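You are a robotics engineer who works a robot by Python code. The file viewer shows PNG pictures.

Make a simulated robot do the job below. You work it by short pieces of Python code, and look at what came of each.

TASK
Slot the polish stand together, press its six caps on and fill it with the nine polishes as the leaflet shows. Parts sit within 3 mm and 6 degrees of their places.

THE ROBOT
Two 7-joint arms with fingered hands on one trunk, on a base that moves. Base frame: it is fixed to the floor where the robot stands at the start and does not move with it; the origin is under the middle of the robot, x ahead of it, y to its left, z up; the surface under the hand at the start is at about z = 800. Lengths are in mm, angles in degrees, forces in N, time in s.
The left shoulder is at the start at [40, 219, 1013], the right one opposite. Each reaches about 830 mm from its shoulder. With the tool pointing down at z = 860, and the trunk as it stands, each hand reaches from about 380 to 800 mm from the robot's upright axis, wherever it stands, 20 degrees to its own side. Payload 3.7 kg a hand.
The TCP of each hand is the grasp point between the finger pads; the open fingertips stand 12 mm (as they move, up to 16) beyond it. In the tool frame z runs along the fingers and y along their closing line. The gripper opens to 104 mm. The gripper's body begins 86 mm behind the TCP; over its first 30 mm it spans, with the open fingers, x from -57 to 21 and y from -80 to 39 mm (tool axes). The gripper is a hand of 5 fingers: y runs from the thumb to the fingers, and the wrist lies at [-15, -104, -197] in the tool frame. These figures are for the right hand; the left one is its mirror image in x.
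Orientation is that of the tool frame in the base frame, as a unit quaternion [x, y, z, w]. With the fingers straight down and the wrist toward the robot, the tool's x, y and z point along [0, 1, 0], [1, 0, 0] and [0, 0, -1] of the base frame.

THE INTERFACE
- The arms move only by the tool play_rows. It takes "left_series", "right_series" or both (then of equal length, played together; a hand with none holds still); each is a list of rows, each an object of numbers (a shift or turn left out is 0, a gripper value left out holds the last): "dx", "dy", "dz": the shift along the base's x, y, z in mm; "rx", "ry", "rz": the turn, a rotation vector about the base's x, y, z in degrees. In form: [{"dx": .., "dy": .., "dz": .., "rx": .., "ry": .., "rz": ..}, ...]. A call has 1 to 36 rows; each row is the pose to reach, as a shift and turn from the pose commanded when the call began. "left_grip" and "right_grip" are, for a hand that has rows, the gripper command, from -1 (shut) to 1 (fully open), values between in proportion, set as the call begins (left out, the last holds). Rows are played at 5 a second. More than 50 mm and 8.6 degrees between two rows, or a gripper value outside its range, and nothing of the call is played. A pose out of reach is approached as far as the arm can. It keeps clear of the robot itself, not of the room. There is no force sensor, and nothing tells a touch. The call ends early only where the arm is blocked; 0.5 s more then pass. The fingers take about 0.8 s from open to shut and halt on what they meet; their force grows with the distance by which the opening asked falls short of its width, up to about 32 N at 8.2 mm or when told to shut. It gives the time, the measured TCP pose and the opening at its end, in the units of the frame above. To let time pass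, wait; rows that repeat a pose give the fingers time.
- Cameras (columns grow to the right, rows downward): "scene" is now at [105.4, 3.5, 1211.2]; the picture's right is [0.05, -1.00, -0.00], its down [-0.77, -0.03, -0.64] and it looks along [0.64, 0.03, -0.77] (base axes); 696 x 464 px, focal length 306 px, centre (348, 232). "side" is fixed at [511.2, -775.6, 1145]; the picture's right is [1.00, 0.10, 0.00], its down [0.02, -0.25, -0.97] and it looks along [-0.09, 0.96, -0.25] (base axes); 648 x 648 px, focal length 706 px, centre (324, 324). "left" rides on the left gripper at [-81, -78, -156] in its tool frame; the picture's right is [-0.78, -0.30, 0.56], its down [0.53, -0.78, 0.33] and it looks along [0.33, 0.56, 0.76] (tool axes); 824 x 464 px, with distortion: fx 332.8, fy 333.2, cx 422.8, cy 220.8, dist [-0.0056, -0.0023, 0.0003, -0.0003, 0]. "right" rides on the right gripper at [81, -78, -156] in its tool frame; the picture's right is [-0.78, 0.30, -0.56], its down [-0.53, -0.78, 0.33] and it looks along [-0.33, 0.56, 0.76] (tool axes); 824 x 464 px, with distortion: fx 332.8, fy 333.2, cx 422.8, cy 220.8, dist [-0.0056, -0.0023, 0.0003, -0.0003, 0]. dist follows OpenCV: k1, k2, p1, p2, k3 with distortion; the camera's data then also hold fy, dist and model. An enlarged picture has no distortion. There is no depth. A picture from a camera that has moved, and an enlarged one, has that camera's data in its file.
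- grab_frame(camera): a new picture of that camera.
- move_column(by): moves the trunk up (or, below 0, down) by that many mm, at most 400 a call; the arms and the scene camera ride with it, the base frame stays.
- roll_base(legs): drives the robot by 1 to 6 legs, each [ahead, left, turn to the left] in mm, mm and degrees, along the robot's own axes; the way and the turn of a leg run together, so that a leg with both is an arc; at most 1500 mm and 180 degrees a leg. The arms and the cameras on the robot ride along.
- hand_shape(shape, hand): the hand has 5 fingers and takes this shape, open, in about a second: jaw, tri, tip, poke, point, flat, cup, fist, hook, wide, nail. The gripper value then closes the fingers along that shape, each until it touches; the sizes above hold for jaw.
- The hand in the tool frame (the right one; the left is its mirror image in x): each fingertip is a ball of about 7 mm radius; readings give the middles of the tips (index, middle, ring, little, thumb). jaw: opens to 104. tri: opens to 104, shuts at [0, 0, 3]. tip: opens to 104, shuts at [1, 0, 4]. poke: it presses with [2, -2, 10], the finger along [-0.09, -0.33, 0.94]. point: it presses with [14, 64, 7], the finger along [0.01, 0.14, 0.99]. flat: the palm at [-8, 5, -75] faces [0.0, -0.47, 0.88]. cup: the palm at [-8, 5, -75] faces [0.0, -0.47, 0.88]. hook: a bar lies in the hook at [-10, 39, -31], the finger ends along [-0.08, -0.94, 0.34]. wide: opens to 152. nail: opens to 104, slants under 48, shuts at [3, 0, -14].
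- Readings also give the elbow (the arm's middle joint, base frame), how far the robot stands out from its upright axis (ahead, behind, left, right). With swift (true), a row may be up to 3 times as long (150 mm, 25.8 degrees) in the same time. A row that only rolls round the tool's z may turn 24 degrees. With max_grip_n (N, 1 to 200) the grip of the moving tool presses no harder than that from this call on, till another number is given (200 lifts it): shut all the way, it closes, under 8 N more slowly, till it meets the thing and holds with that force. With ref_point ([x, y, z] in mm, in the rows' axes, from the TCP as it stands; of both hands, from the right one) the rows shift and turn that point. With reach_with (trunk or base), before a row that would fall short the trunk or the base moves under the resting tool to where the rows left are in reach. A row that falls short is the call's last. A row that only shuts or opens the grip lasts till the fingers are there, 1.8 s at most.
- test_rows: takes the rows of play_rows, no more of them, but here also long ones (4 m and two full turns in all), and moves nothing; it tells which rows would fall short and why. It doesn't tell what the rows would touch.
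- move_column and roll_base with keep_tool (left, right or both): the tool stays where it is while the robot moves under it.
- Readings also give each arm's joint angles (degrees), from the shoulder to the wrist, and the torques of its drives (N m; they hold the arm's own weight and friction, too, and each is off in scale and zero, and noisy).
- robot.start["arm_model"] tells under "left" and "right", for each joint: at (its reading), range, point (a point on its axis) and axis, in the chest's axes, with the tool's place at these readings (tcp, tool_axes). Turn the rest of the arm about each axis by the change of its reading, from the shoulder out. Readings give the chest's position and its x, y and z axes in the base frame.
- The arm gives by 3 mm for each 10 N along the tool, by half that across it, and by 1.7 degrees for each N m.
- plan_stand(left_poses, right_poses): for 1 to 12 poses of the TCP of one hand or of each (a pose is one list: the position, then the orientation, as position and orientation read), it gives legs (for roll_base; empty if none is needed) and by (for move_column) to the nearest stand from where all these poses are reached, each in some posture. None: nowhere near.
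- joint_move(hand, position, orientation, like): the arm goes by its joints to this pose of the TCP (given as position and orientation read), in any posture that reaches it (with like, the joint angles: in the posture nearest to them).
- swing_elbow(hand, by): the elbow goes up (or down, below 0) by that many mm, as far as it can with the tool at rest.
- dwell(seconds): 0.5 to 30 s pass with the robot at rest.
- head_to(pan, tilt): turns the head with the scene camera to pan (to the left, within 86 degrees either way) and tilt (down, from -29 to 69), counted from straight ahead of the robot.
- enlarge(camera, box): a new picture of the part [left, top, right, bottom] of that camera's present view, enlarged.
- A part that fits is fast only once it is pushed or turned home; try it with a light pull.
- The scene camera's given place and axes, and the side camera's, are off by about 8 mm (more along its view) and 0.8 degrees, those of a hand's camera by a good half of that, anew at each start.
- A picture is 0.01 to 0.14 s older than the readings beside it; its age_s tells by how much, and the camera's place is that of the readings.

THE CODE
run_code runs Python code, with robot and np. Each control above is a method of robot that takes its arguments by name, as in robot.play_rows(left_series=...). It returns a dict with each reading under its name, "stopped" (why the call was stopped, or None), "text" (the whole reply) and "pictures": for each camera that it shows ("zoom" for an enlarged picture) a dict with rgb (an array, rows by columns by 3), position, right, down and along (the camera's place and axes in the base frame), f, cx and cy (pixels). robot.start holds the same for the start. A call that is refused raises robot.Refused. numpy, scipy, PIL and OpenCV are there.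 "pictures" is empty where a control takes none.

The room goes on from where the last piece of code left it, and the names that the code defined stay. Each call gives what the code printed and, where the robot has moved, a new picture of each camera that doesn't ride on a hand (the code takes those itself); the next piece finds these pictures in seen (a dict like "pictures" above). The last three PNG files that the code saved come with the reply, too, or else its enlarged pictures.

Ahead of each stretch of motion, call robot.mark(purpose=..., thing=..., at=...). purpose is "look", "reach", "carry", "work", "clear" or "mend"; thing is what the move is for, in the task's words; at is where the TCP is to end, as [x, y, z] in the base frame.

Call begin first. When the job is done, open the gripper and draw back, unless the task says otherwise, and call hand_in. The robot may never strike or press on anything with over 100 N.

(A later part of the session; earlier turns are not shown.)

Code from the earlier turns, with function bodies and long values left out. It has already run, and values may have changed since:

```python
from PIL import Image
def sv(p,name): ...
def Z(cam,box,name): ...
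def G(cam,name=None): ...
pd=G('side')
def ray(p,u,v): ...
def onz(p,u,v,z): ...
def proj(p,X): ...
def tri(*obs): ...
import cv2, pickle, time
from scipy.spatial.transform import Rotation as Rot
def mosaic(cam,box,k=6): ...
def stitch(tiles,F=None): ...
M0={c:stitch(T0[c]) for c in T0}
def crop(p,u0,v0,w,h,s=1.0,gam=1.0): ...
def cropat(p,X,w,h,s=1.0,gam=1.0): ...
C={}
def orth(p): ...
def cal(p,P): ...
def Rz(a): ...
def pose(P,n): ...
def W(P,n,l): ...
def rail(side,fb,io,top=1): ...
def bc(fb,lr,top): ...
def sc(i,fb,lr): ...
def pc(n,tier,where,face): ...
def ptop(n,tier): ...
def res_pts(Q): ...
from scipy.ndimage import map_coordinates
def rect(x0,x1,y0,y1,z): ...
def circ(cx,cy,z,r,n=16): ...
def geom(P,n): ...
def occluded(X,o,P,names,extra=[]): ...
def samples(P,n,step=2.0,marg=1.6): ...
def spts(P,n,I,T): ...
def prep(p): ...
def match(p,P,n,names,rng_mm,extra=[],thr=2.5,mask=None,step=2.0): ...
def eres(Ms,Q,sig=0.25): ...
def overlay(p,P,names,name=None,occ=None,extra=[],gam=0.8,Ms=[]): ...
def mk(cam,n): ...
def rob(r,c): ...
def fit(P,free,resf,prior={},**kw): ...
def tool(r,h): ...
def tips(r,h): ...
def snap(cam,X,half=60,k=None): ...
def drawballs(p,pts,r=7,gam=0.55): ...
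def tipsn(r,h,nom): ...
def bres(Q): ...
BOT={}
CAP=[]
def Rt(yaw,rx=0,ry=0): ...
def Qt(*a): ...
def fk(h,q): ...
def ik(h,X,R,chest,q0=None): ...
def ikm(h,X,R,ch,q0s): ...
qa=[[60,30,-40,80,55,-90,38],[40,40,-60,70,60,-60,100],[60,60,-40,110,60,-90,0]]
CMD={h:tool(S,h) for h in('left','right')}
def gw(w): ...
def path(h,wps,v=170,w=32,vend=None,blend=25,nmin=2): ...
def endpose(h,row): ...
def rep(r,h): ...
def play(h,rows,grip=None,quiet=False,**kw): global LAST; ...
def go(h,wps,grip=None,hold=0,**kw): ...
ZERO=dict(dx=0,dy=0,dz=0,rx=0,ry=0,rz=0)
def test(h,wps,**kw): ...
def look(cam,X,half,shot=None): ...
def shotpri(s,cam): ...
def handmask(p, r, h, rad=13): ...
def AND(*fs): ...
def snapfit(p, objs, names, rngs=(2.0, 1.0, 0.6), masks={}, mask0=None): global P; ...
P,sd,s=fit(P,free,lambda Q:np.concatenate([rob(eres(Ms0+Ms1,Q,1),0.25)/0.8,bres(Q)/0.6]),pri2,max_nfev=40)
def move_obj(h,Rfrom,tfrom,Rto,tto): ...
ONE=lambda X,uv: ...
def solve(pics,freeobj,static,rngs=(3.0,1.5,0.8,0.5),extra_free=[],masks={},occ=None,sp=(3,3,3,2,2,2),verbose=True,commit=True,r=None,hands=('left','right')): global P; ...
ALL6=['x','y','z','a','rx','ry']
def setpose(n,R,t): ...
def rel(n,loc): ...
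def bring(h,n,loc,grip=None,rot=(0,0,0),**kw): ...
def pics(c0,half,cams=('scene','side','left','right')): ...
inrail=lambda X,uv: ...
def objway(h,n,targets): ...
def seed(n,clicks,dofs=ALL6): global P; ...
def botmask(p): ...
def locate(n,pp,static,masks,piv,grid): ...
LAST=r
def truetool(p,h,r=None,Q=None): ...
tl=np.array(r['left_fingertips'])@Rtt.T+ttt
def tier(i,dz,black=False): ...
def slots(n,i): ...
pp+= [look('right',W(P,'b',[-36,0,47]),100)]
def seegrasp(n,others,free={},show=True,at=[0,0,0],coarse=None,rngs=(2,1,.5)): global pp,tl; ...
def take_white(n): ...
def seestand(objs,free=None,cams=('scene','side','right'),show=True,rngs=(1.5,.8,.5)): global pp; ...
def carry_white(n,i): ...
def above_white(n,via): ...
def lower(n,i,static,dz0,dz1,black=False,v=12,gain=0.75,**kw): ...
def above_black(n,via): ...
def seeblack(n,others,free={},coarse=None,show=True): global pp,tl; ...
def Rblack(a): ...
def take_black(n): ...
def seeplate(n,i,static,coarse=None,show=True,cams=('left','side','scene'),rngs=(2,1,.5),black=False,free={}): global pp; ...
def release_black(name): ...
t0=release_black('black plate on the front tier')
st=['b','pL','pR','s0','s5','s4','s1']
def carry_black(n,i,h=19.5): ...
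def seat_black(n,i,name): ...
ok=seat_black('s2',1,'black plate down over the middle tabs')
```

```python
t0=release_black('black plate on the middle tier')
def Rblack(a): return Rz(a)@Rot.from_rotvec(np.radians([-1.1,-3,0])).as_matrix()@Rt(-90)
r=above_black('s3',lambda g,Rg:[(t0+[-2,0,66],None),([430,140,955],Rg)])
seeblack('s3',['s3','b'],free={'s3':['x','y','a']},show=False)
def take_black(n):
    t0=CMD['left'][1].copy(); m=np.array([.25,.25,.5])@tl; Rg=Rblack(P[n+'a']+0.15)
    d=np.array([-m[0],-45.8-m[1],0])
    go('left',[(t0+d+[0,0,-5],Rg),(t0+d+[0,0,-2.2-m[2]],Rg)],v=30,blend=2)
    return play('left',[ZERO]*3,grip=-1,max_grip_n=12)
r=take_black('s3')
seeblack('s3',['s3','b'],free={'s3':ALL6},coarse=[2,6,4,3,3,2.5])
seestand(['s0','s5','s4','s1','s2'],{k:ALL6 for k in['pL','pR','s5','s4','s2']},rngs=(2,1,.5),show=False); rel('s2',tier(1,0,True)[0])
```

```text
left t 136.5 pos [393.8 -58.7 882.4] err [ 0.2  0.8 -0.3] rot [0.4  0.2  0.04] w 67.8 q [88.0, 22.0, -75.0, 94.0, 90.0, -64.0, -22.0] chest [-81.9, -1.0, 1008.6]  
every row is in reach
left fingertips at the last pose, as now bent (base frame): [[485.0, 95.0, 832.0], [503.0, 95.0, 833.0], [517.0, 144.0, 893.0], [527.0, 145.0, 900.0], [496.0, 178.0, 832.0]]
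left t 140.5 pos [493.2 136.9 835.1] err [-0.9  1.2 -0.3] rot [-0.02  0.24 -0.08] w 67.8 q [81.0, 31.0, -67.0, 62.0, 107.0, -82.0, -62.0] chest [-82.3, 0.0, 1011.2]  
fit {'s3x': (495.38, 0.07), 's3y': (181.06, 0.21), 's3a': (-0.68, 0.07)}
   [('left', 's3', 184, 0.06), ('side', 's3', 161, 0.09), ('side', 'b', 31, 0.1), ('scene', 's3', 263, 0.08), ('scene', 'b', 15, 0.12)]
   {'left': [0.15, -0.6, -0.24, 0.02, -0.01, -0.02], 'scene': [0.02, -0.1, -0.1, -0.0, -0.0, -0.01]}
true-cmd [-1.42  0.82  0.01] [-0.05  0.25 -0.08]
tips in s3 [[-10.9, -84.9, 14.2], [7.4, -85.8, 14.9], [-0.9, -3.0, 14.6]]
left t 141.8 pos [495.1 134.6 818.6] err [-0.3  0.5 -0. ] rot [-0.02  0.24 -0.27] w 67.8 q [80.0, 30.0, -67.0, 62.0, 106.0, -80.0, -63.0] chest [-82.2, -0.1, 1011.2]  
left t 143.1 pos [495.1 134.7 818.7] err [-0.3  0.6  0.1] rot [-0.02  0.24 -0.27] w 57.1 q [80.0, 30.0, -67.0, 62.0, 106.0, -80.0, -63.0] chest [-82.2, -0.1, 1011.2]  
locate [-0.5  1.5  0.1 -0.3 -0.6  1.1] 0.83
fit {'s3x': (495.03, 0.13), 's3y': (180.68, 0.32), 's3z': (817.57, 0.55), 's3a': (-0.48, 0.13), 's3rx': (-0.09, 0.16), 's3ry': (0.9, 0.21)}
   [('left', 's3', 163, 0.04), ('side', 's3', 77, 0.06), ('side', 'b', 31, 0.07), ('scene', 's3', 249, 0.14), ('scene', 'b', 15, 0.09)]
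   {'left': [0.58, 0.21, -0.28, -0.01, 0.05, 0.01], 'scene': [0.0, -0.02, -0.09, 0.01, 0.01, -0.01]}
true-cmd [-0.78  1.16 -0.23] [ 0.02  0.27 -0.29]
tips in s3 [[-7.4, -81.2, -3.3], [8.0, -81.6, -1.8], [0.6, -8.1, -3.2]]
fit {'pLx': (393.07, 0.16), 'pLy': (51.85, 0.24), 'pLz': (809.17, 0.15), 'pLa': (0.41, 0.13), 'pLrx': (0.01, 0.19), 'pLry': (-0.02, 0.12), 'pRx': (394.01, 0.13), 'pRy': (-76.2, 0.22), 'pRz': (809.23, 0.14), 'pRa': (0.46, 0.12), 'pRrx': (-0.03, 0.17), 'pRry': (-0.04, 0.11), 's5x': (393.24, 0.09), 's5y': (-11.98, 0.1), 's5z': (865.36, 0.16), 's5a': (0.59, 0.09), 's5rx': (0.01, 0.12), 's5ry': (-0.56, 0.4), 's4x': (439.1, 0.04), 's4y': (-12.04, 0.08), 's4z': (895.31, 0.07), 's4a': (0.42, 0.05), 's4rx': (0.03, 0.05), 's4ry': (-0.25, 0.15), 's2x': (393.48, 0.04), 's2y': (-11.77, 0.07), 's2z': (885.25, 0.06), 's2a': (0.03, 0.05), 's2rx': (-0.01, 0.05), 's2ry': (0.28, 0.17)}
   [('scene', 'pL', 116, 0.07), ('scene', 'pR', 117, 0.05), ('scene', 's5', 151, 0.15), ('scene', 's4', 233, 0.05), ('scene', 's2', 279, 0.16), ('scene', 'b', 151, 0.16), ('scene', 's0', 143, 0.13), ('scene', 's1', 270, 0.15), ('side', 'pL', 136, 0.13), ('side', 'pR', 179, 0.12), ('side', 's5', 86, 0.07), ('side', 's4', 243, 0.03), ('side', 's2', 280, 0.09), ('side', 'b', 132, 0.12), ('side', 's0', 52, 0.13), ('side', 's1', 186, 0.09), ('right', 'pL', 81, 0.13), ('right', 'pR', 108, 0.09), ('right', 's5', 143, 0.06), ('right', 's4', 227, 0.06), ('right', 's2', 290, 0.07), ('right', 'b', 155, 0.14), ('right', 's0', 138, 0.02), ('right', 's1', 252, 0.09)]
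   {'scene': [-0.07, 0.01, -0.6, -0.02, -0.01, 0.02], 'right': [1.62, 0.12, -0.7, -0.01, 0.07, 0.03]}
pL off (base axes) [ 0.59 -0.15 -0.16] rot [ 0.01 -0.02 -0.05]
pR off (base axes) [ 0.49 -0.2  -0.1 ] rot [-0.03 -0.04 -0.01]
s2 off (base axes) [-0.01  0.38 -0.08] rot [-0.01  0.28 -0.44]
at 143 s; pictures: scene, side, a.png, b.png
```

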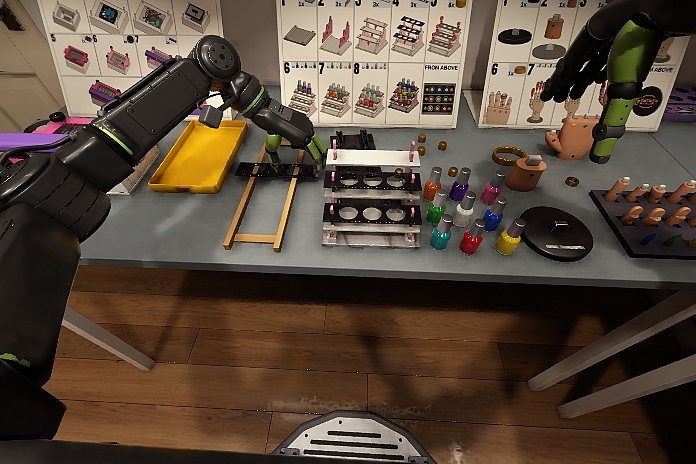

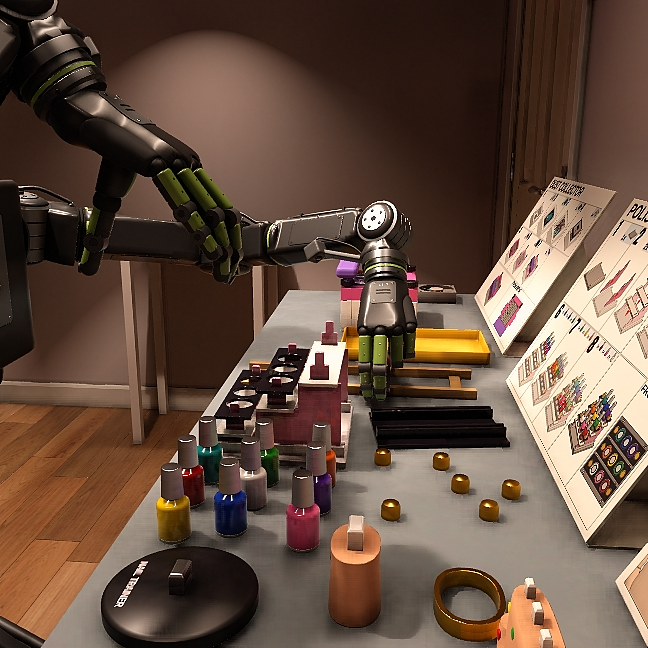

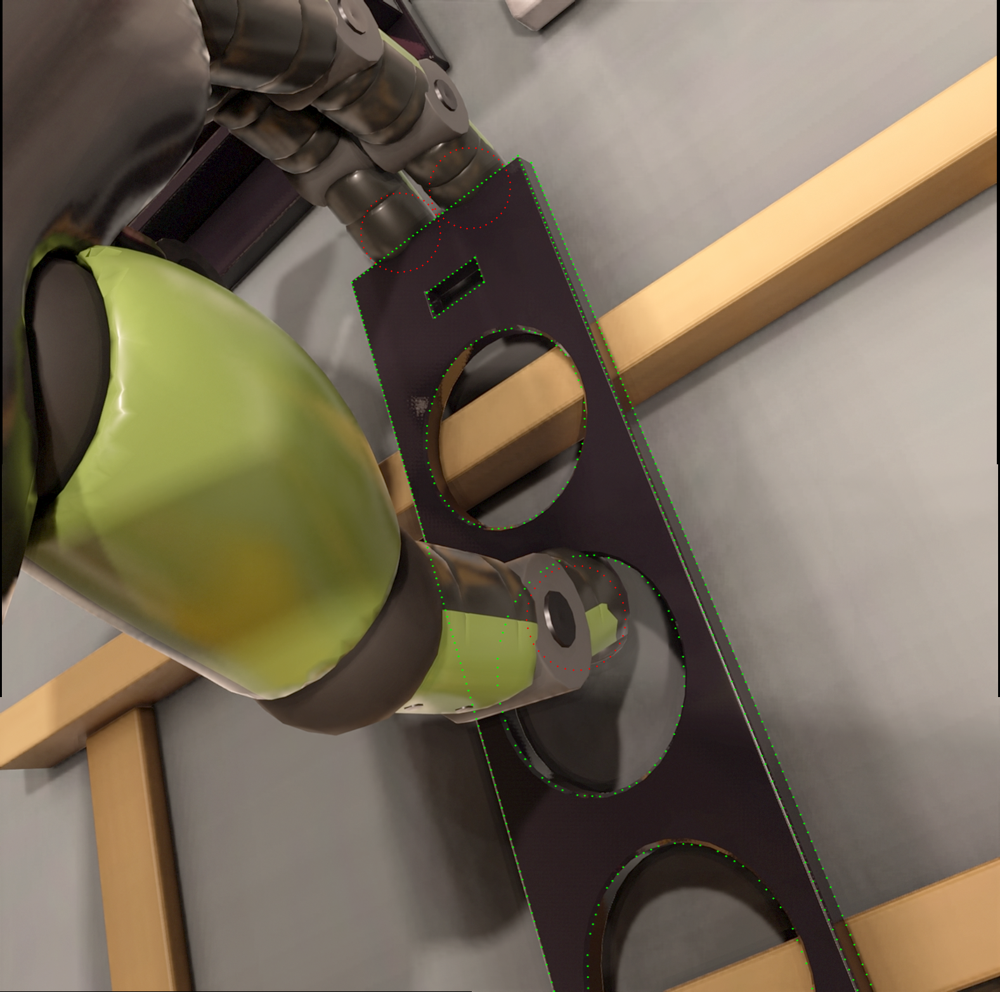

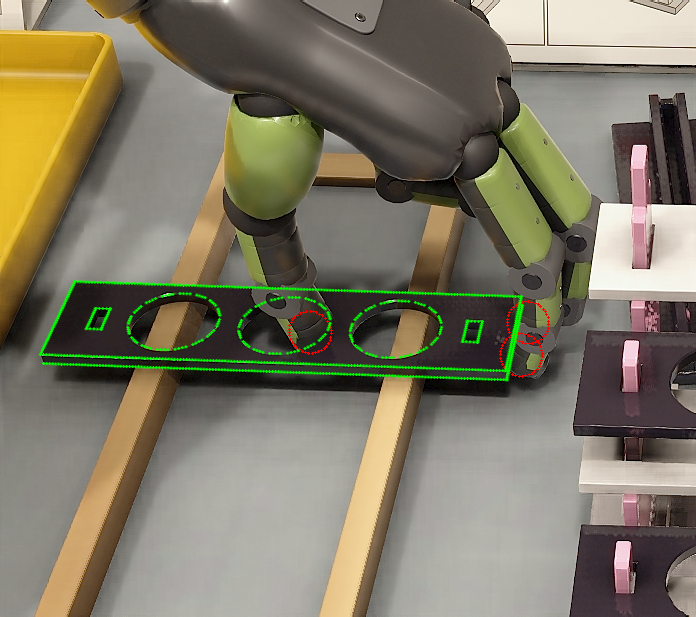

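```python
st=['b','pL','pR','s0','s5','s4','s1','s2']
r=carry_black('s3',2)
s=seeplate('s3',2,st,coarse=[3,6,5,3,3,3],rngs=(1.5,.8,.5),cams=('left','side','scene','right'),black=True)
if np.abs(s[:,:2]).max()<3 and s[:,2].max()<-2:
    ok=seat_black('s3',2,'black plate down over the top tabs'); print(ok)
    overlay(pp[2],P,['s3','pL','pR'],'c.png');
```

```text
left t 147.5 pos [440.1 -58.2 936.1] err [-0.4  0.1  0.3] rot [0.07 0.35 0.12] w 56.9 q [93.0, 12.0, -71.0, 68.0, 104.0, -76.0, -34.0] chest [-82.5, -0.8, 1010.1]  
locate [0.1 0.1 0.3 0.1 0.4 0.6] 0.63
fit {'s3x': (439.38, 0.06), 's3y': (-11.59, 0.09), 's3z': (935.42, 0.08), 's3a': (0.69, 0.08), 's3rx': (0.06, 0.09), 's3ry': (0.6, 0.17)}
   [('left', 's3', 173, 0.08), ('left', 'b', 12, 0.09), ('left', 'pR', 66, 0.07), ('left', 's5', 34, 0.05), ('left', 's4', 119, 0.07), ('left', 's1', 17, 0.05), ('left', 's2', 136, 0.05), ('side', 's3', 111, 0.03), ('side', 'b', 6, 0.07), ('side', 'pL', 74, 0.14), ('side', 'pR', 73, 0.11), ('side', 's5', 13, 0.21), ('side', 's4', 197, 0.05), ('side', 's2', 158, 0.08), ('scene', 's3', 249, 0.11), ('scene', 'b', 22, 0.24), ('scene', 'pL', 75, 0.07), ('scene', 'pR', 71, 0.08), ('scene', 's5', 151, 0.12), ('scene', 's4', 230, 0.11), ('scene', 's2', 277, 0.13), ('right', 's3', 192, 0.1), ('right', 'b', 44, 0.15), ('right', 'pL', 23, 0.11), ('right', 'pR', 44, 0.1), ('right', 's5', 66, 0.07), ('right', 's4', 165, 0.12), ('right', 's1', 39, 0.1), ('right', 's2', 197, 0.09)]
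   {'left': [0.14, -0.35, 0.2, -0.01, 0.0, 0.03], 'scene': [-0.04, 0.01, -0.78, -0.03, -0.0, 0.01], 'right': [0.49, -0.69, -0.34, 0.1, 0.05, 0.09]}
s3 off (base axes) [-0.1   0.21 20.09] rot [0.06 0.6  0.23]
s3 tab top from slot bottom middle (L,R): [[0.53, -0.25, -6.3], [-0.13, -0.19, -6.09]]
left t 148.6 pos [440.7 -58.1 931.8] err [0.4 0.4 0.7] rot [ 0.15 -0.09 -0.26] w 56.9 q [93.0, 13.0, -71.0, 69.0, 103.0, -76.0, -34.0] chest [-82.5, -0.9, 1010.1]  
fit {'s3x': (439.96, 0.06), 's3y': (-11.1, 0.11), 's3z': (930.69, 0.08), 's3a': (0.37, 0.08), 's3rx': (0.35, 0.1), 's3ry': (-0.5, 0.2)}
   [('left', 's3', 173, 0.17), ('left', 'b', 15, 0.06), ('left', 'pR', 63, 0.09), ('left', 's5', 36, 0.04), ('left', 's4', 117, 0.06), ('left', 's1', 17, 0.14), ('left', 's2', 138, 0.07), ('side', 's3', 109, 0.04), ('side', 'b', 6, 0.08), ('side', 'pL', 74, 0.14), ('side', 'pR', 68, 0.11), ('side', 's5', 13, 0.16), ('side', 's4', 193, 0.04), ('side', 's2', 148, 0.08), ('scene', 's3', 252, 0.16), ('scene', 'b', 23, 0.23), ('scene', 'pL', 67, 0.07), ('scene', 'pR', 62, 0.07), ('scene', 's5', 151, 0.13), ('scene', 's4', 231, 0.11), ('scene', 's2', 276, 0.13)]
   {'left': [0.97, 0.37, 0.33, -0.03, -0.01, 0.07], 'scene': [-0.04, 0.07, -0.81, -0.02, -0.0, 0.0]}
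s3 off (base axes) [ 0.49  0.69 15.36] rot [ 0.35 -0.5  -0.09]
s3 tab top from slot bottom middle (L,R): [[-0.57, -0.76, -1.89], [-0.51, -0.69, -1.02]]
left t 150.1 pos [439.9 -57.4 925.5] err [-0.1  1.6 -0. ] rot [ 0.16  0.1  -0.3 ] w 56.9 q [92.0, 13.0, -71.0, 70.0, 103.0, -75.0, -35.0] chest [-82.5, -0.9, 1010.1]  
fit {'s3x': (439.85, 0.06), 's3y': (-11.24, 0.11), 's3z': (925.02, 0.08), 's3a': (0.35, 0.08), 's3rx': (-0.24, 0.1), 's3ry': (-0.06, 0.19)}
   [('left', 's3', 175, 0.08), ('left', 'b', 16, 0.17), ('left', 'pR', 66, 0.08), ('left', 's5', 36, 0.04), ('left', 's4', 116, 0.07), ('left', 's1', 18, 0.09), ('left', 's2', 139, 0.08), ('side', 's3', 103, 0.04), ('side', 'b', 6, 0.07), ('side', 'pL', 74, 0.13), ('side', 'pR', 58, 0.12), ('side', 's5', 12, 0.19), ('side', 's4', 185, 0.05), ('side', 's2', 133, 0.08), ('scene', 's3', 252, 0.16), ('scene', 'b', 24, 0.3), ('scene', 'pL', 66, 0.09), ('scene', 'pR', 62, 0.06), ('scene', 's5', 151, 0.11), ('scene', 's4', 173, 0.1), ('scene', 's2', 277, 0.12)]
   {'left': [1.02, -0.35, 0.48, 0.01, 0.09, 0.09], 'scene': [0.11, 0.14, -0.71, -0.01, -0.0, 0.02]}
s3 off (base axes) [0.37 0.56 9.69] rot [-0.24 -0.06 -0.11]
s3 tab top from slot bottom middle (L,R): [[-0.42, -0.59, 4.43], [-0.32, -0.53, 3.98]]
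left t 151.3 pos [440.5 -58.4 916.2] err [0.5 0.8 1.5] rot [ 0.16  0.1  -0.19] w 56.9 q [91.0, 13.0, -71.0, 70.0, 102.0, -74.0, -35.0] chest [-82.7, -0.8, 1010.1]  
fit {'s3x': (439.74, 0.06), 's3y': (-11.53, 0.11), 's3z': (915.26, 0.09), 's3a': (0.22, 0.08), 's3rx': (-0.17, 0.1), 's3ry': (0.3, 0.21)}
   [('left', 's3', 174, 0.1), ('left', 'b', 17, 0.21), ('left', 'pR', 69, 0.11), ('left', 's5', 36, 0.03), ('left', 's4', 111, 0.07), ('left', 's1', 18, 0.1), ('left', 's2', 139, 0.07), ('side', 's3', 100, 0.04), ('side', 'b', 6, 0.07), ('side', 'pL', 72, 0.11), ('side', 'pR', 48, 0.1), ('side', 's5', 12, 0.17), ('side', 's4', 171, 0.06), ('side', 's2', 117, 0.09), ('scene', 's3', 241, 0.18), ('scene', 'b', 24, 0.39), ('scene', 'pL', 69, 0.12), ('scene', 'pR', 66, 0.17), ('scene', 's5', 151, 0.17), ('scene', 's4', 158, 0.15), ('scene', 's2', 278, 0.17)]
   {'left': [1.06, 0.18, -0.33, 0.03, 0.05, 0.02], 'scene': [-0.53, -0.02, -0.65, -0.02, 0.01, -0.05]}
s3 off (base axes) [ 0.27  0.27 -0.06] rot [-0.17  0.3  -0.24]
s3 tab top from slot bottom middle (L,R): [[-0.51, -0.33, 14.11], [-0.12, -0.26, 13.81]]
True
at 151 s; pictures: scene, side, a.png, b.png, c.png
```

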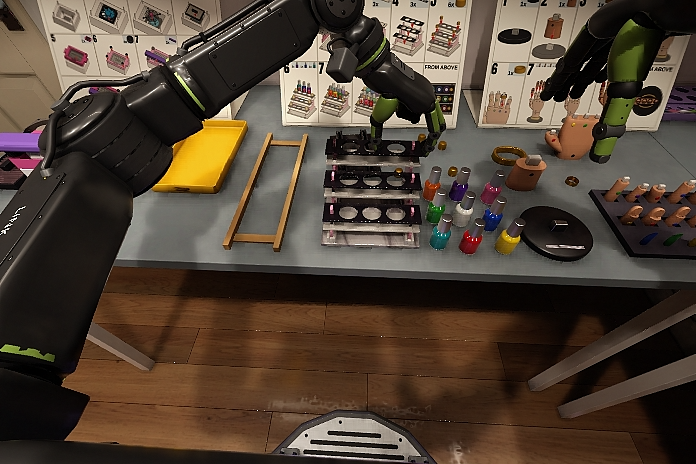

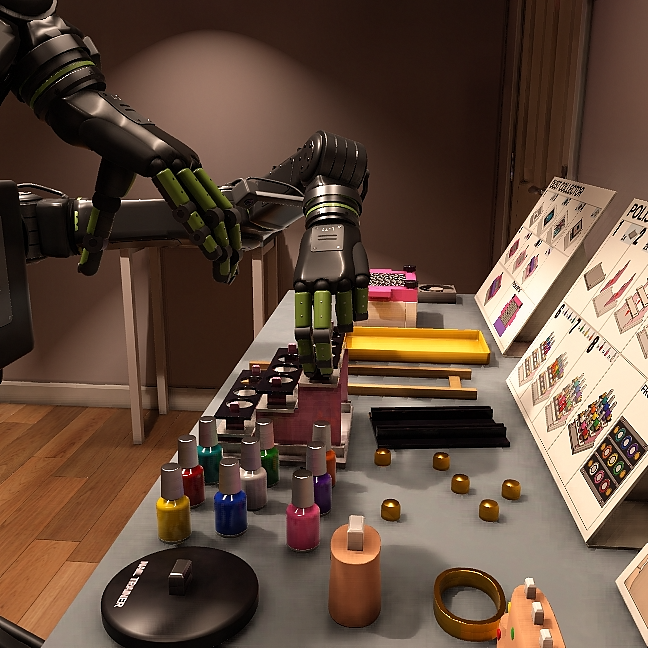

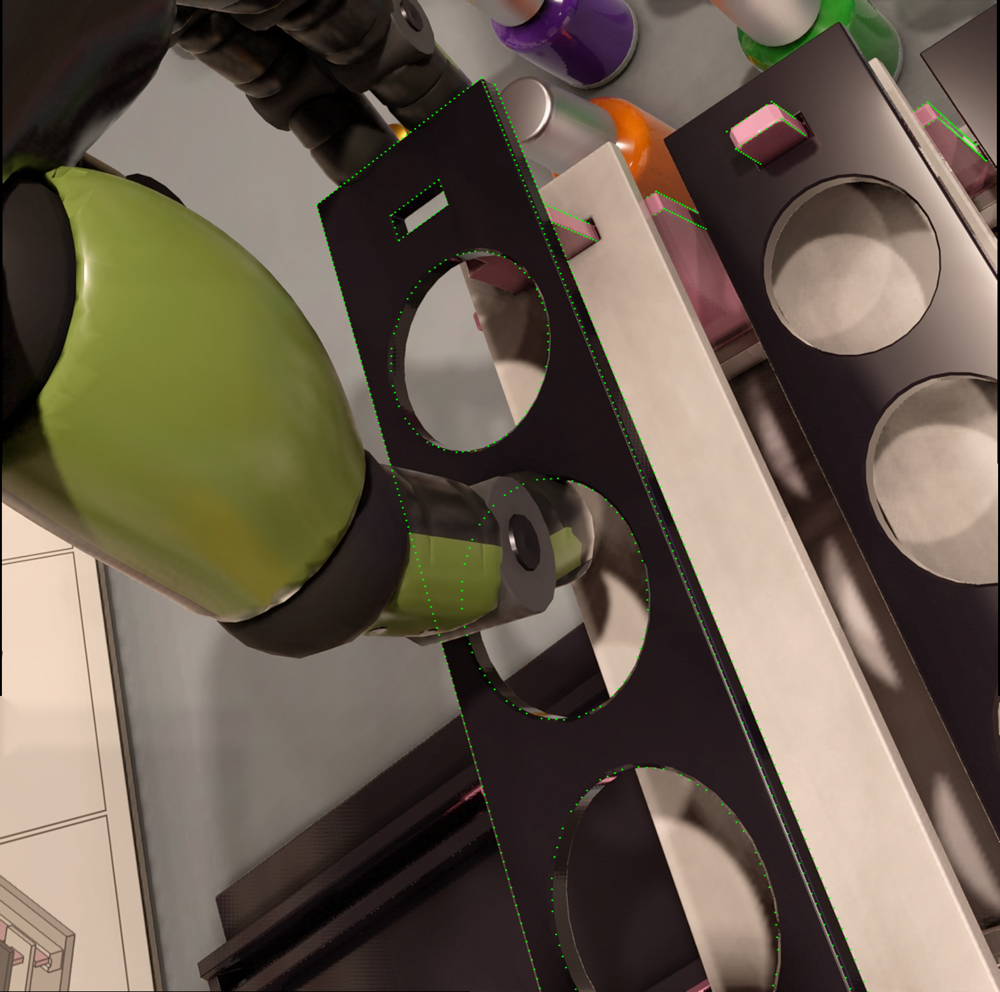

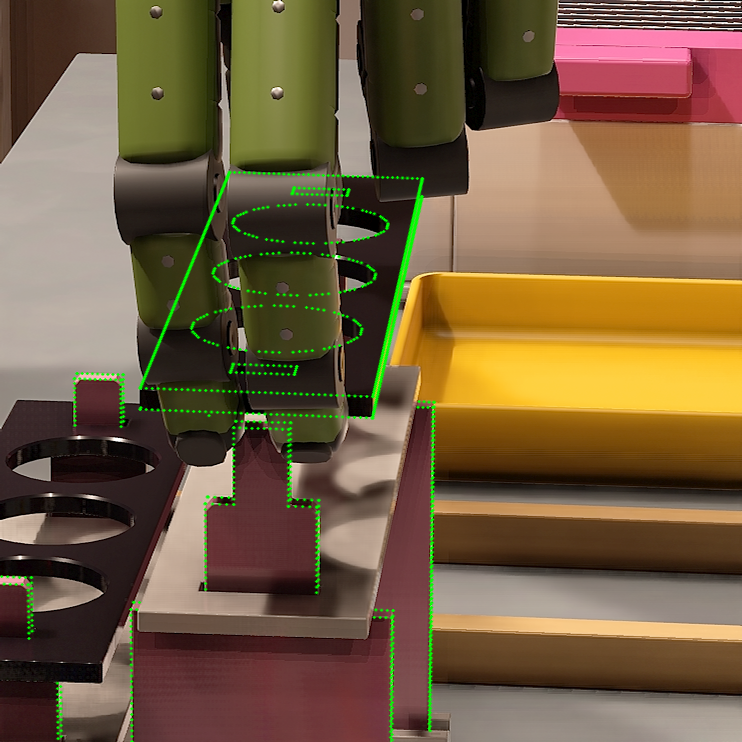

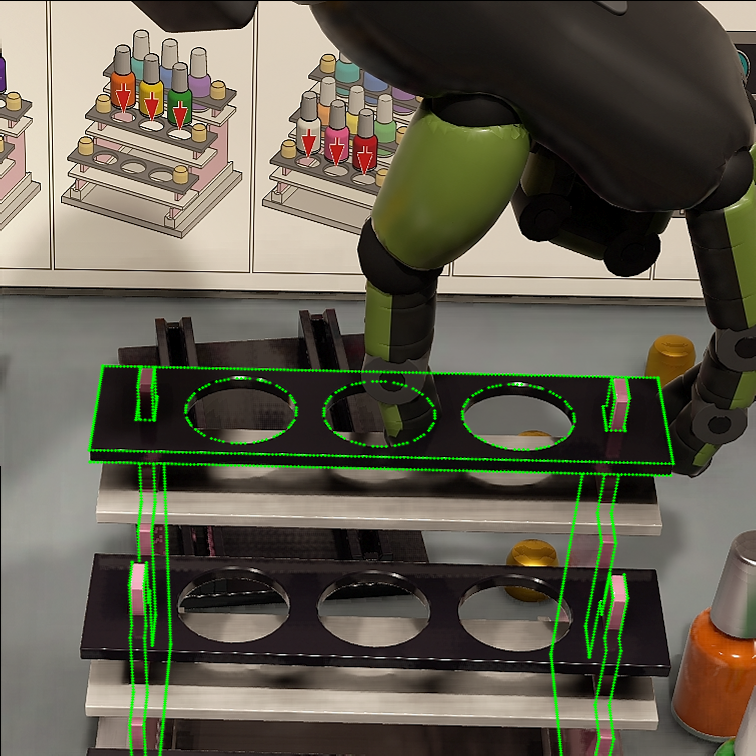

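```python
t0=release_black('black plate on the top tier')
park=np.array([420,205,1020.]); robot.mark(purpose='clear',thing='polish stand',at=park.tolist())
r=go('left',[(t0+[0,0,55],None),(park,Rt(-45))],v=170,blend=30)
P.update(cr1=8.3,ch1=10.5,cr2=6.8,ch2=14.,Br=14.,Bh=34.,Bc1=9.6,Bz1=42.,Bc2=8.5,Bz2=64.5,zt=801.3)
PROF={'cap':dict(rings=[('cr1',0),('cr2','ch2')],sil=[(('cr1',0),('cr1','ch1')),(('cr1','ch1'),('cr2','ch2'))],solid=[('cr1',0,'ch1'),('cr2','ch1','ch2')]),
      'bot':dict(rings=[('Br',0),('Bc1','Bz1'),('Bc2','Bz2')],sil=[(('Br',0),('Br','Bh')),(('Bc1','Bz1'),('Bc2','Bz2'))],solid=[('Br',0,'Bh'),('Bc2','Bz1','Bz2')])}
def val(Q,k): return Q[k] if isinstance(k,str) else k
def rpose(Q,n): return Rot.from_rotvec(np.radians([Q.get(n+'rx',0),Q.get(n+'ry',0),0])).as_matrix(),np.array([Q[n+'x'],Q[n+'y'],Q.get(n+'z',Q['zt'])])
RK={}
def rpts(Q,n,S):
    R,t=rpose(Q,n); out=[]
    for (a,b),u,ang in S:
        r_=val(Q,a[0])*(1-u)+val(Q,b[0])*u; z=val(Q,a[1])*(1-u)+val(Q,b[1])*u
        out.append(np.stack([r_*np.cos(ang),r_*np.sin(ang),z+0*ang],1))
    return np.concatenate(out)@R.T+t
def cylocc(X,o,Q,ns):
    occ=np.zeros(len(X),bool)
    for n in ns:
        R,t=rpose(Q,n); Xl=(X-t)@R; d=(o-t)@R-Xl
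        for r_,z0,z1 in PROF[RK[n]]['solid']:
            r_=val(Q,r_)-0.35; z0=val(Q,z0)+.05; z1=val(Q,z1)-.05
            a=(d[:,:2]**2).sum(1); b=(Xl[:,:2]*d[:,:2]).sum(1); c=(Xl[:,:2]**2).sum(1)-r_**2; D=b*b-a*c; sq=np.sqrt(np.maximum(D,0))
            ta,tb_=(z0-Xl[:,2])/d[:,2],(z1-Xl[:,2])/d[:,2]
            lo=np.maximum((-b-sq)/a,np.minimum(ta,tb_)); hi=np.minimum((-b+sq)/a,np.maximum(ta,tb_))
            occ|=(D>0)&(lo<hi)&(hi>0)
    return occ
def rsamples(Q,n,o):
    R,t=rpose(Q,n); ol=R.T@(o-t); az=np.arctan2(ol[1],ol[0]); pf=PROF[RK[n]]; S=[];S2=[]
    for k in pf['rings']:
        m=int(2*np.pi*val(Q,k[0])/1.0); ang=np.arange(m)*2*np.pi/m; S.append(((k,k),0*ang,ang)); S2.append(((k,k),0*ang,ang+0.02))
    for a,b in pf['sil']:
        L=val(Q,b[1])-val(Q,a[1]); sl=(val(Q,a[0])-val(Q,b[0]))/L
        cs=(val(Q,a[0])-sl*(ol[2]-val(Q,a[1])))/np.hypot(ol[0],ol[1])
        if abs(cs)>0.95: continue
        u=np.linspace(0.8/L,1-0.8/L,max(2,int(L/0.8)))
        for s in(1,-1): ang=np.full(len(u),az+s*np.arccos(cs)); S.append(((a,b),u,ang)); S2.append(((a,b),u+0.02,ang))
    return S,S2
def edgesearch(p,uv,t,sc_,rng_mm,thr=2.0):
    g=prep(p); nrm=np.stack([-t[:,1],t[:,0]],1); R=int(np.ceil(rng_mm*np.median(sc_)))+2; s=np.arange(-R,R+.1,0.5); prof=0
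    for a in(-1.5,0,1.5):
        c=uv[:,None]+nrm[:,None]*s[None,:,None]+t[:,None]*a-0.5
        prof=prof+np.stack([map_coordinates(g[...,k],[c[...,1],c[...,0]],order=1,mode='nearest') for k in range(3)],-1)/3
    gr=np.linalg.norm(prof[:,2:]-prof[:,:-2],axis=-1)/np.sqrt(3); s=s[1:-1]
    pk=np.zeros_like(gr,bool); pk[:,1:-1]=(gr[:,1:-1]>=gr[:,:-2])&(gr[:,1:-1]>gr[:,2:])
    score=np.where(pk&(gr>thr),gr**0.7*np.exp(-0.5*(s[None]/(0.6*rng_mm*sc_[:,None]))**2),0)
    j=score.argmax(1); ar=np.arange(len(j)); good=score[ar,j]>0; j=np.clip(j,1,len(s)-2)
    a,b,c=gr[ar,j-1],gr[ar,j],gr[ar,j+1]; off=s[j]+0.5*np.clip(0.5*(a-c)/(a-2*b+c-1e-9),-1,1)
    return uv+nrm*off[:,None],nrm,good
def rvis(p,Q,n,boxes=[],revs=[],mask=None):
    q=cal(p,Q); S,S2=rsamples(Q,n,q['position']); X=rpts(Q,n,S); uv=proj(q,X); t=proj(q,rpts(Q,n,S2))-uv; t/=np.linalg.norm(t,axis=1)[:,None]
    z=(X-q['position'])@q['along']; H,Wd=p['rgb'].shape[:2]
    ok=(z>20)&(uv[:,0]>10)&(uv[:,0]<Wd-10)&(uv[:,1]>10)&(uv[:,1]<H-10)&~cylocc(X,q['position'],Q,list(set([n]+revs)))
    if boxes: ok&=~occluded(X,q['position'],Q,boxes)
    if mask: ok&=mask(X,uv)
    return S,uv,t,q['f']/z,ok
def rmatch(p,Q,n,rng,**kw):
    S,uv,t,sc_,ok=rvis(p,Q,n,**kw)
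    if ok.sum()<4: return None
    m,nrm,good=edgesearch(p,uv[ok],t[ok],sc_[ok],rng); idx=np.where(ok)[0][good]
    return dict(p=p,n=n,S=S,idx=idx,m=m[good],nrm=nrm[good],sc=sc_[idx]) if len(idx)>3 else None
def rres(Ms,Q):
    cc={}; out=[]
    for m in Ms:
        if id(m['p']) not in cc: cc[id(m['p'])]=cal(m['p'],Q)
        out.append(((proj(cc[id(m['p'])],rpts(Q,m['n'],m['S'])[m['idx']])-m['m'])*m['nrm']).sum(1)/m['sc'])
    return np.concatenate(out)
def rover(p,Q,ns,gam=.8,**kw):
    im=(255*(p['rgb']/255.)**gam).astype(np.uint8).copy()
    for n in ns:
        S,uv,t,sc_,ok=rvis(p,Q,n,**kw)
        for u in uv[ok]: cv2.circle(im,(int((u[0]-.5)*16),int((u[1]-.5)*16)),18,(0,255,0),-1,cv2.LINE_AA,4)
    return im
CN=[f'K{i}' for i in range(6)]; BN=['B'+k for k in BOT]
for n,X in zip(CN,CAP): RK[n]='cap'; P[n+'x'],P[n+'y']=X[0],X[1]
for k,X in BOT.items(): RK['B'+k]='bot'; P['B'+k+'x'],P['B'+k+'y']=X[0],X[1]
fr=[n+s for n in CN+BN for s in'xy']+['cr1','ch1','cr2','ch2','Br','Bc1','Bz1','Bc2','Bz2','zt']
for rg in(1.5,.8,.5):
    Ms=[m for c in('scene','side','right') for n in CN+BN for m in [rmatch(M0[c],P,n,rg,revs=BN)] if m]
    P,sd,s=fit(P,fr,lambda Q:rob(rres(Ms,Q),rg/2.5)/0.5,{k:(P[k],1.5) for k in fr},max_nfev=10)
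print({k:round(P[k],2) for k in fr},np.median(np.abs(rres(Ms,P))))
ims=[rover(cropat(M0[c],[P['K0x'],P['K0y'],808],130,130,3),P,['K0']) for c in('scene','side','right')]
Image.fromarray(np.hstack(ims)).save('a.png')
ims=[rover(cropat(M0[c],[P['Bpinkx'],P['Bpinky'],835],300,480,1.4),P,['Bpink'],revs=BN) for c in('scene','side','right')]
Image.fromarray(np.hstack(ims)).save('b.png'); sv(G('left'),'c.png')
```

```text
left t 153.0 pos [442.  -57.7 915.5] err [ 2.   0.8 -0.2] rot [ 0.16  0.1  -0.19] w 67.9 q [91.0, 13.0, -71.0, 70.0, 102.0, -74.0, -35.0] chest [-82.5, -0.8, 1010.1]  
left t 156.6 pos [ 421.3  204.3 1021.9] err [ 1.3 -0.7  1.9] rot [ 0.08  0.41 -0.08] w 67.9 q [103.0, 50.0, -68.0, 91.0, 100.0, -84.0, -0.0] chest [-83.7, -0.1, 1012.4]  
{'K0x': 508.31, 'K0y': -70.54, 'K1x': 570.93, 'K1y': -74.42, 'K2x': 586.82, 'K2y': -123.93, 'K3x': 635.55, 'K3y': -130.79, 'K4x': 608.65, 'K4y': -173.75, 'K5x': 517.66, 'K5y': -182.1, 'Borangex': 447.37, 'Borangey': -127.21, 'Bpurplex': 447.36, 'Bpurpley': -177.87, 'Bpinkx': 442.37, 'Bpinky': -236.76, 'Bgreenx': 389.39, 'Bgreeny': -127.23, 'Bwhitex': 384.81, 'Bwhitey': -173.44, 'Bbluex': 375.38, 'Bbluey': -220.6, 'Btealx': 331.45, 'Btealy': -127.31, 'Bredx': 324.4, 'Bredy': -175.47, 'Byellowx': 327.81, 'Byellowy': -235.39, 'cr1': 8.96, 'ch1': 8.96, 'cr2': 7.46, 'ch2': 12.8, 'Br': 14.32, 'Bc1': 9.81, 'Bz1': 39.49, 'Bc2': 8.5, 'Bz2': 65.81, 'zt': 801.12} 0.10728914942712399
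at 157 s; pictures: scene, side, a.png, b.png, c.png
```

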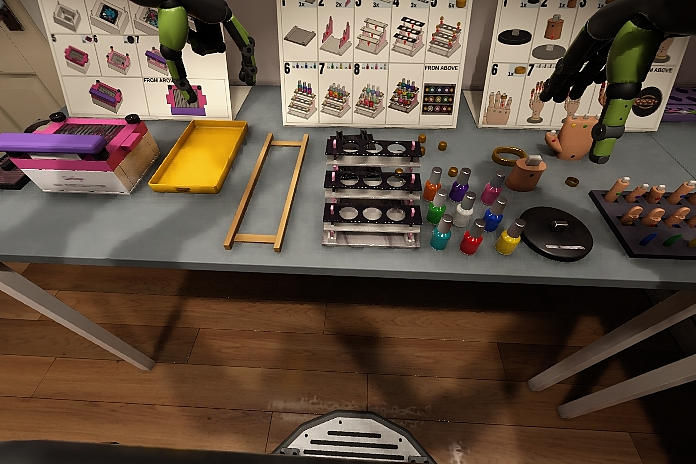

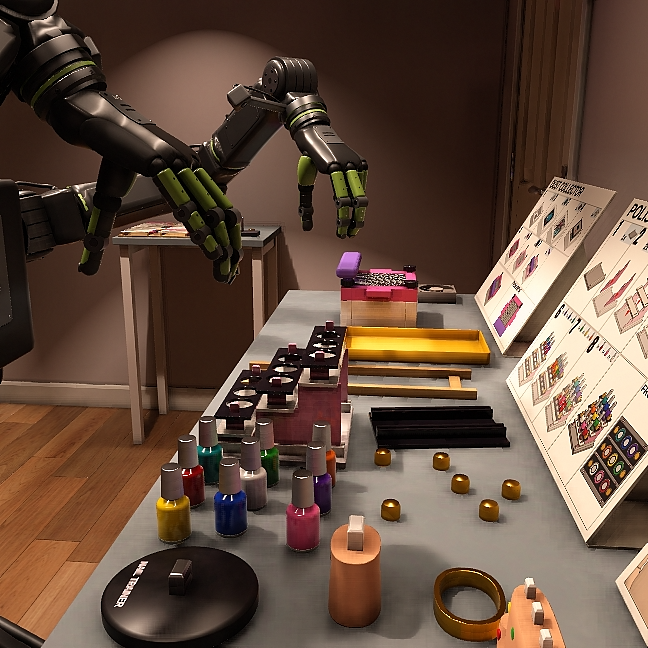

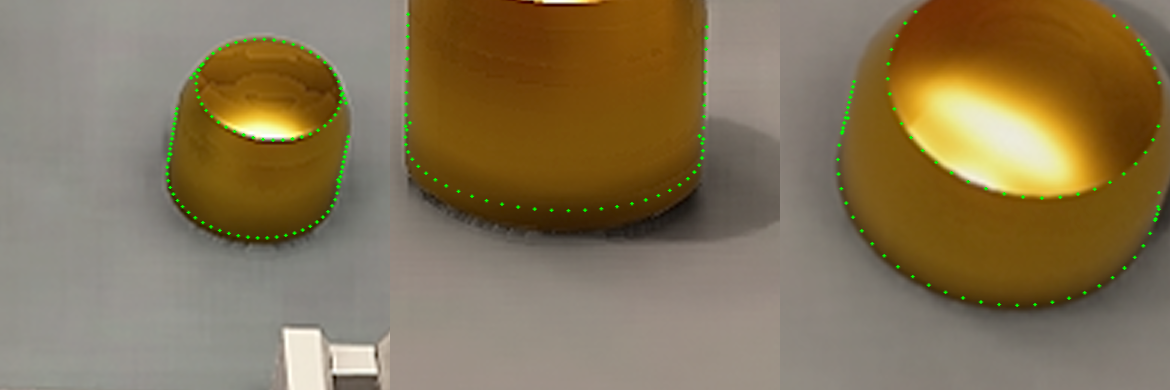

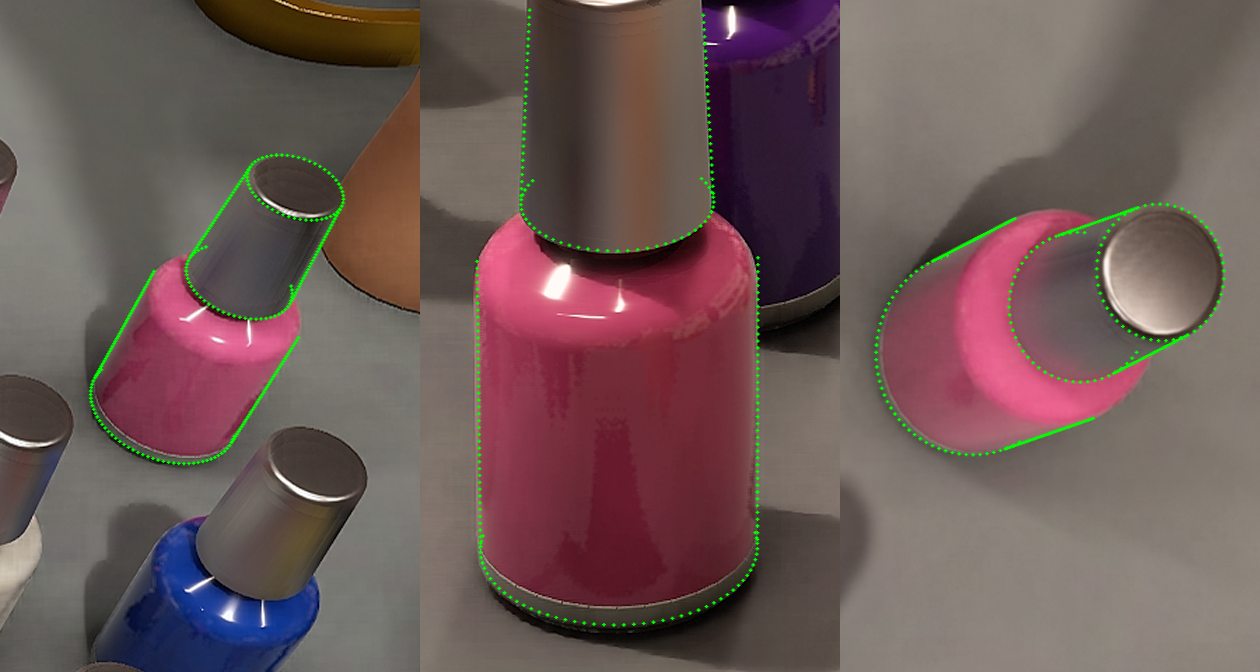

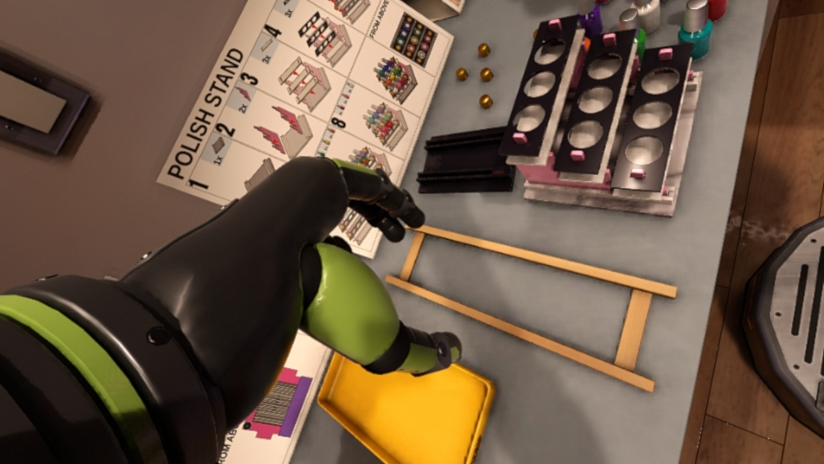

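```python
for n in CN: P[n+'z']=800.
P.update(ch1=10.,ch2=13.9)
fr=[n+s for n in CN for s in'xyz']+['cr1','ch1','cr2','ch2']
for rg in(.6,.4):
    Ms=[m for c in('scene','side','right') for n in CN for m in [rmatch(M0[c],P,n,rg,revs=BN)] if m]
    P,sd,s=fit(P,fr,lambda Q:rob(rres(Ms,Q),rg/2.5)/0.5,{k:(P[k],1.5) for k in fr},max_nfev=10)
print({k:round(P[k],2) for k in fr},np.median(np.abs(rres(Ms,P))))
ims=[rover(cropat(M0[c],[P['K1x'],P['K1y'],808],170,170,2.6),P,['K1']) for c in('scene','side','right')]
Image.fromarray(np.hstack(ims)).save('a.png')
s4,r4=cal(C['s4'],P),cal(C['r4'],P)
print('leaflet corner',tri((s4,586,104),(r4,802,197)))
pd['cam']='side'; pdc=cal(pd,P); o,d=ray(pdc,588,541); print(o+d*(-215-o[1])/d[1]); o,d=ray(pdc,648,449); print(o+d*(-215-o[1])/d[1])
def Rr(yaw,roll=4): return Rz(yaw-90)@Rot.from_rotvec(np.radians([0,-roll,0])).as_matrix()@Rt(90)
ch=[-83,0,1012]
for n in CN: print(n,[(y,int(ikm('right',[P[n+'x'],P[n+'y'],812],Rr(y),ch,qa)[0])) for y in(0,20,40,60,75,90)])
for X in ([347,52,868],[347,52,930],[439,52,928],[439,52,960],[347,-76,868],[439,-76,930]): print(X,int(ikm('right',X,Rr(90),ch,qa)[0]))
q,e,mg,pts=ik('right',np.array([508,-90,960.]),Rr(80),np.array(ch,float),qa[0]); print(q,e,mg,pts[3])
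```

```text
{'K0x': 508.33, 'K0y': -70.55, 'K0z': 800.0, 'K1x': 570.95, 'K1y': -74.42, 'K1z': 799.97, 'K2x': 586.85, 'K2y': -123.94, 'K2z': 799.97, 'K3x': 635.6, 'K3y': -130.79, 'K3z': 799.91, 'K4x': 608.7, 'K4y': -173.76, 'K4z': 799.93, 'K5x': 517.71, 'K5y': -182.13, 'K5z': 799.99, 'cr1': 8.91, 'ch1': 10.13, 'cr2': 7.46, 'ch2': 13.95} 0.03867138438819192
leaflet corner (array([ 684.29, -215.86,  806.52]), array([0.9, 0.9]))
[ 687.86 -215.    804.93]
[ 727.67 -215.    893.24]
K0 [(0, 38), (20, 45), (40, 51), (60, 50), (75, 45), (90, 38)]
K1 [(0, 39), (20, 42), (40, 43), (60, 40), (75, 34), (90, -39)]
K2 [(0, 43), (20, 46), (40, 46), (60, 41), (75, 21), (90, -137)]
K3 [(0, 34), (20, 36), (40, 26), (60, -115), (75, -284), (90, -464)]
K4 [(0, 45), (20, 47), (40, 45), (60, 23), (75, -119), (90, -300)]
K5 [(0, 41), (20, 49), (40, 51), (60, 47), (75, 40), (90, 31)]
[347, 52, 868] 45
[347, 52, 930] 44
[439, 52, 928] 36
[439, 52, 960] 34
[347, -76, 868] 37
[439, -76, 930] 35
[ 96.18  23.15 -70.28  56.85 106.28 -82.72 -44.95] 0.0005648947133871964 32.280227533797444 [ 251.9  -326.27 1052.13]
at 157 s; pictures: a.png
```

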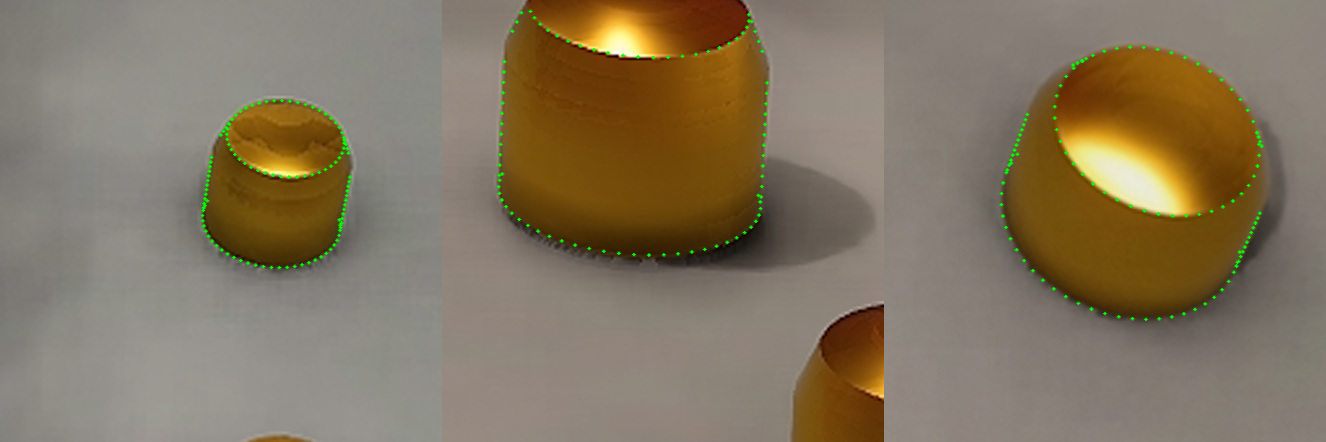

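```python
P['zt']=800.; P['ch1']=10.8
for n in BN: P[n+'z']=801.1
q0=np.array(LAST['right_joint angles']); Xj=np.array([500,-110,1000.])
q1,e,mg,pts=ik('right',Xj,Rr(70),np.array(ch,float),qa[0]); print(q0,q1,mg)
for u in np.linspace(0,1,11):
    R_,t_,pts=fk('right',q0+(q1-q0)*u); print(round(u,1),(t_+ch).round(0),R_[:,2].round(2),'elbow',(pts[3]+ch).round(0),'cam',(t_+ch+R_@[81,-78,-156]).round(0))
```

```text
[  96.8   49.9  -47.3  119.3  -98.5  115.  -119.7] [100.97  27.51 -71.92  62.37 105.19 -81.77 -32.7 ] 33.22853277452862
0.0 [ 318. -215. 1042.] [ 0.  0. -1.] elbow [ 168. -452. 1052.] cam [ 240. -134. 1197.]
0.1 [ 291. -114. 1056.] [-0.25  0.39 -0.88] elbow [ 177. -443. 1054.] cam [ 245. -120. 1243.]
0.2 [ 255.  -37. 1123.] [-0.53  0.68 -0.5 ] elbow [ 185. -434. 1056.] cam [ 273. -129. 1292.]
0.3 [ 251.   -5. 1228.] [-0.63  0.77  0.09] elbow [ 194. -424. 1059.] cam [ 328. -154. 1321.]
0.4 [ 303.  -16. 1331.] [-0.43  0.63  0.65] elbow [ 202. -414. 1061.] cam [ 397. -183. 1314.]
0.5 [ 405.  -57. 1384.] [0.05 0.35 0.93] elbow [ 209. -404. 1063.] cam [ 456. -203. 1270.]
0.6 [ 522. -104. 1363.] [0.59 0.06 0.81] elbow [ 216. -393. 1065.] cam [ 484. -206. 1205.]
0.7 [ 607. -136. 1275.] [ 0.94 -0.14  0.32] elbow [ 222. -382. 1068.] cam [ 477. -193. 1146.]
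0.8 [ 631. -142. 1155.] [ 0.94 -0.18 -0.3 ] elbow [ 228. -371. 1070.] cam [ 445. -173. 1115.]
0.9 [ 587. -128. 1052.] [ 0.59 -0.11 -0.8 ] elbow [ 234. -360. 1072.] cam [ 409. -157. 1120.]
1.0 [ 500. -110. 1000.] [ 0.07 -0.02 -1.  ] elbow [ 239. -349. 1075.] cam [ 387. -152. 1150.]
at 157 s; pictures: none, as the robot has not moved
```

```python
robot.mark(purpose='reach',thing='first cap',at=[508,-71.5,812.5])
r=robot.hand_shape(shape='tri',hand='right'); LAST=r
try:
    r=robot.joint_move(hand='right',position=Xj.tolist(),orientation=Rot.from_matrix(Rr(70)).as_quat().tolist(),like=q1.round(1).tolist()); LAST=r
    CMD['right']=(Rr(70),Xj.copy()); rep(r,'right'); print(r['left_position'])
except robot.Refused as e: print('refused',e)
```

```text
right t 164.2 pos [ 500.  -110.3  999.7] err [ 0.  -0.3 -0.3] rot [-0.12 -0.05 -0.06] w 102.1 q [102.0, 28.0, -74.0, 64.0, 106.0, -81.0, -32.0] chest [-82.1, 0.5, 1014.1]  
[421.2, 204.5, 1021.4]
at 164 s; pictures: scene, side
```

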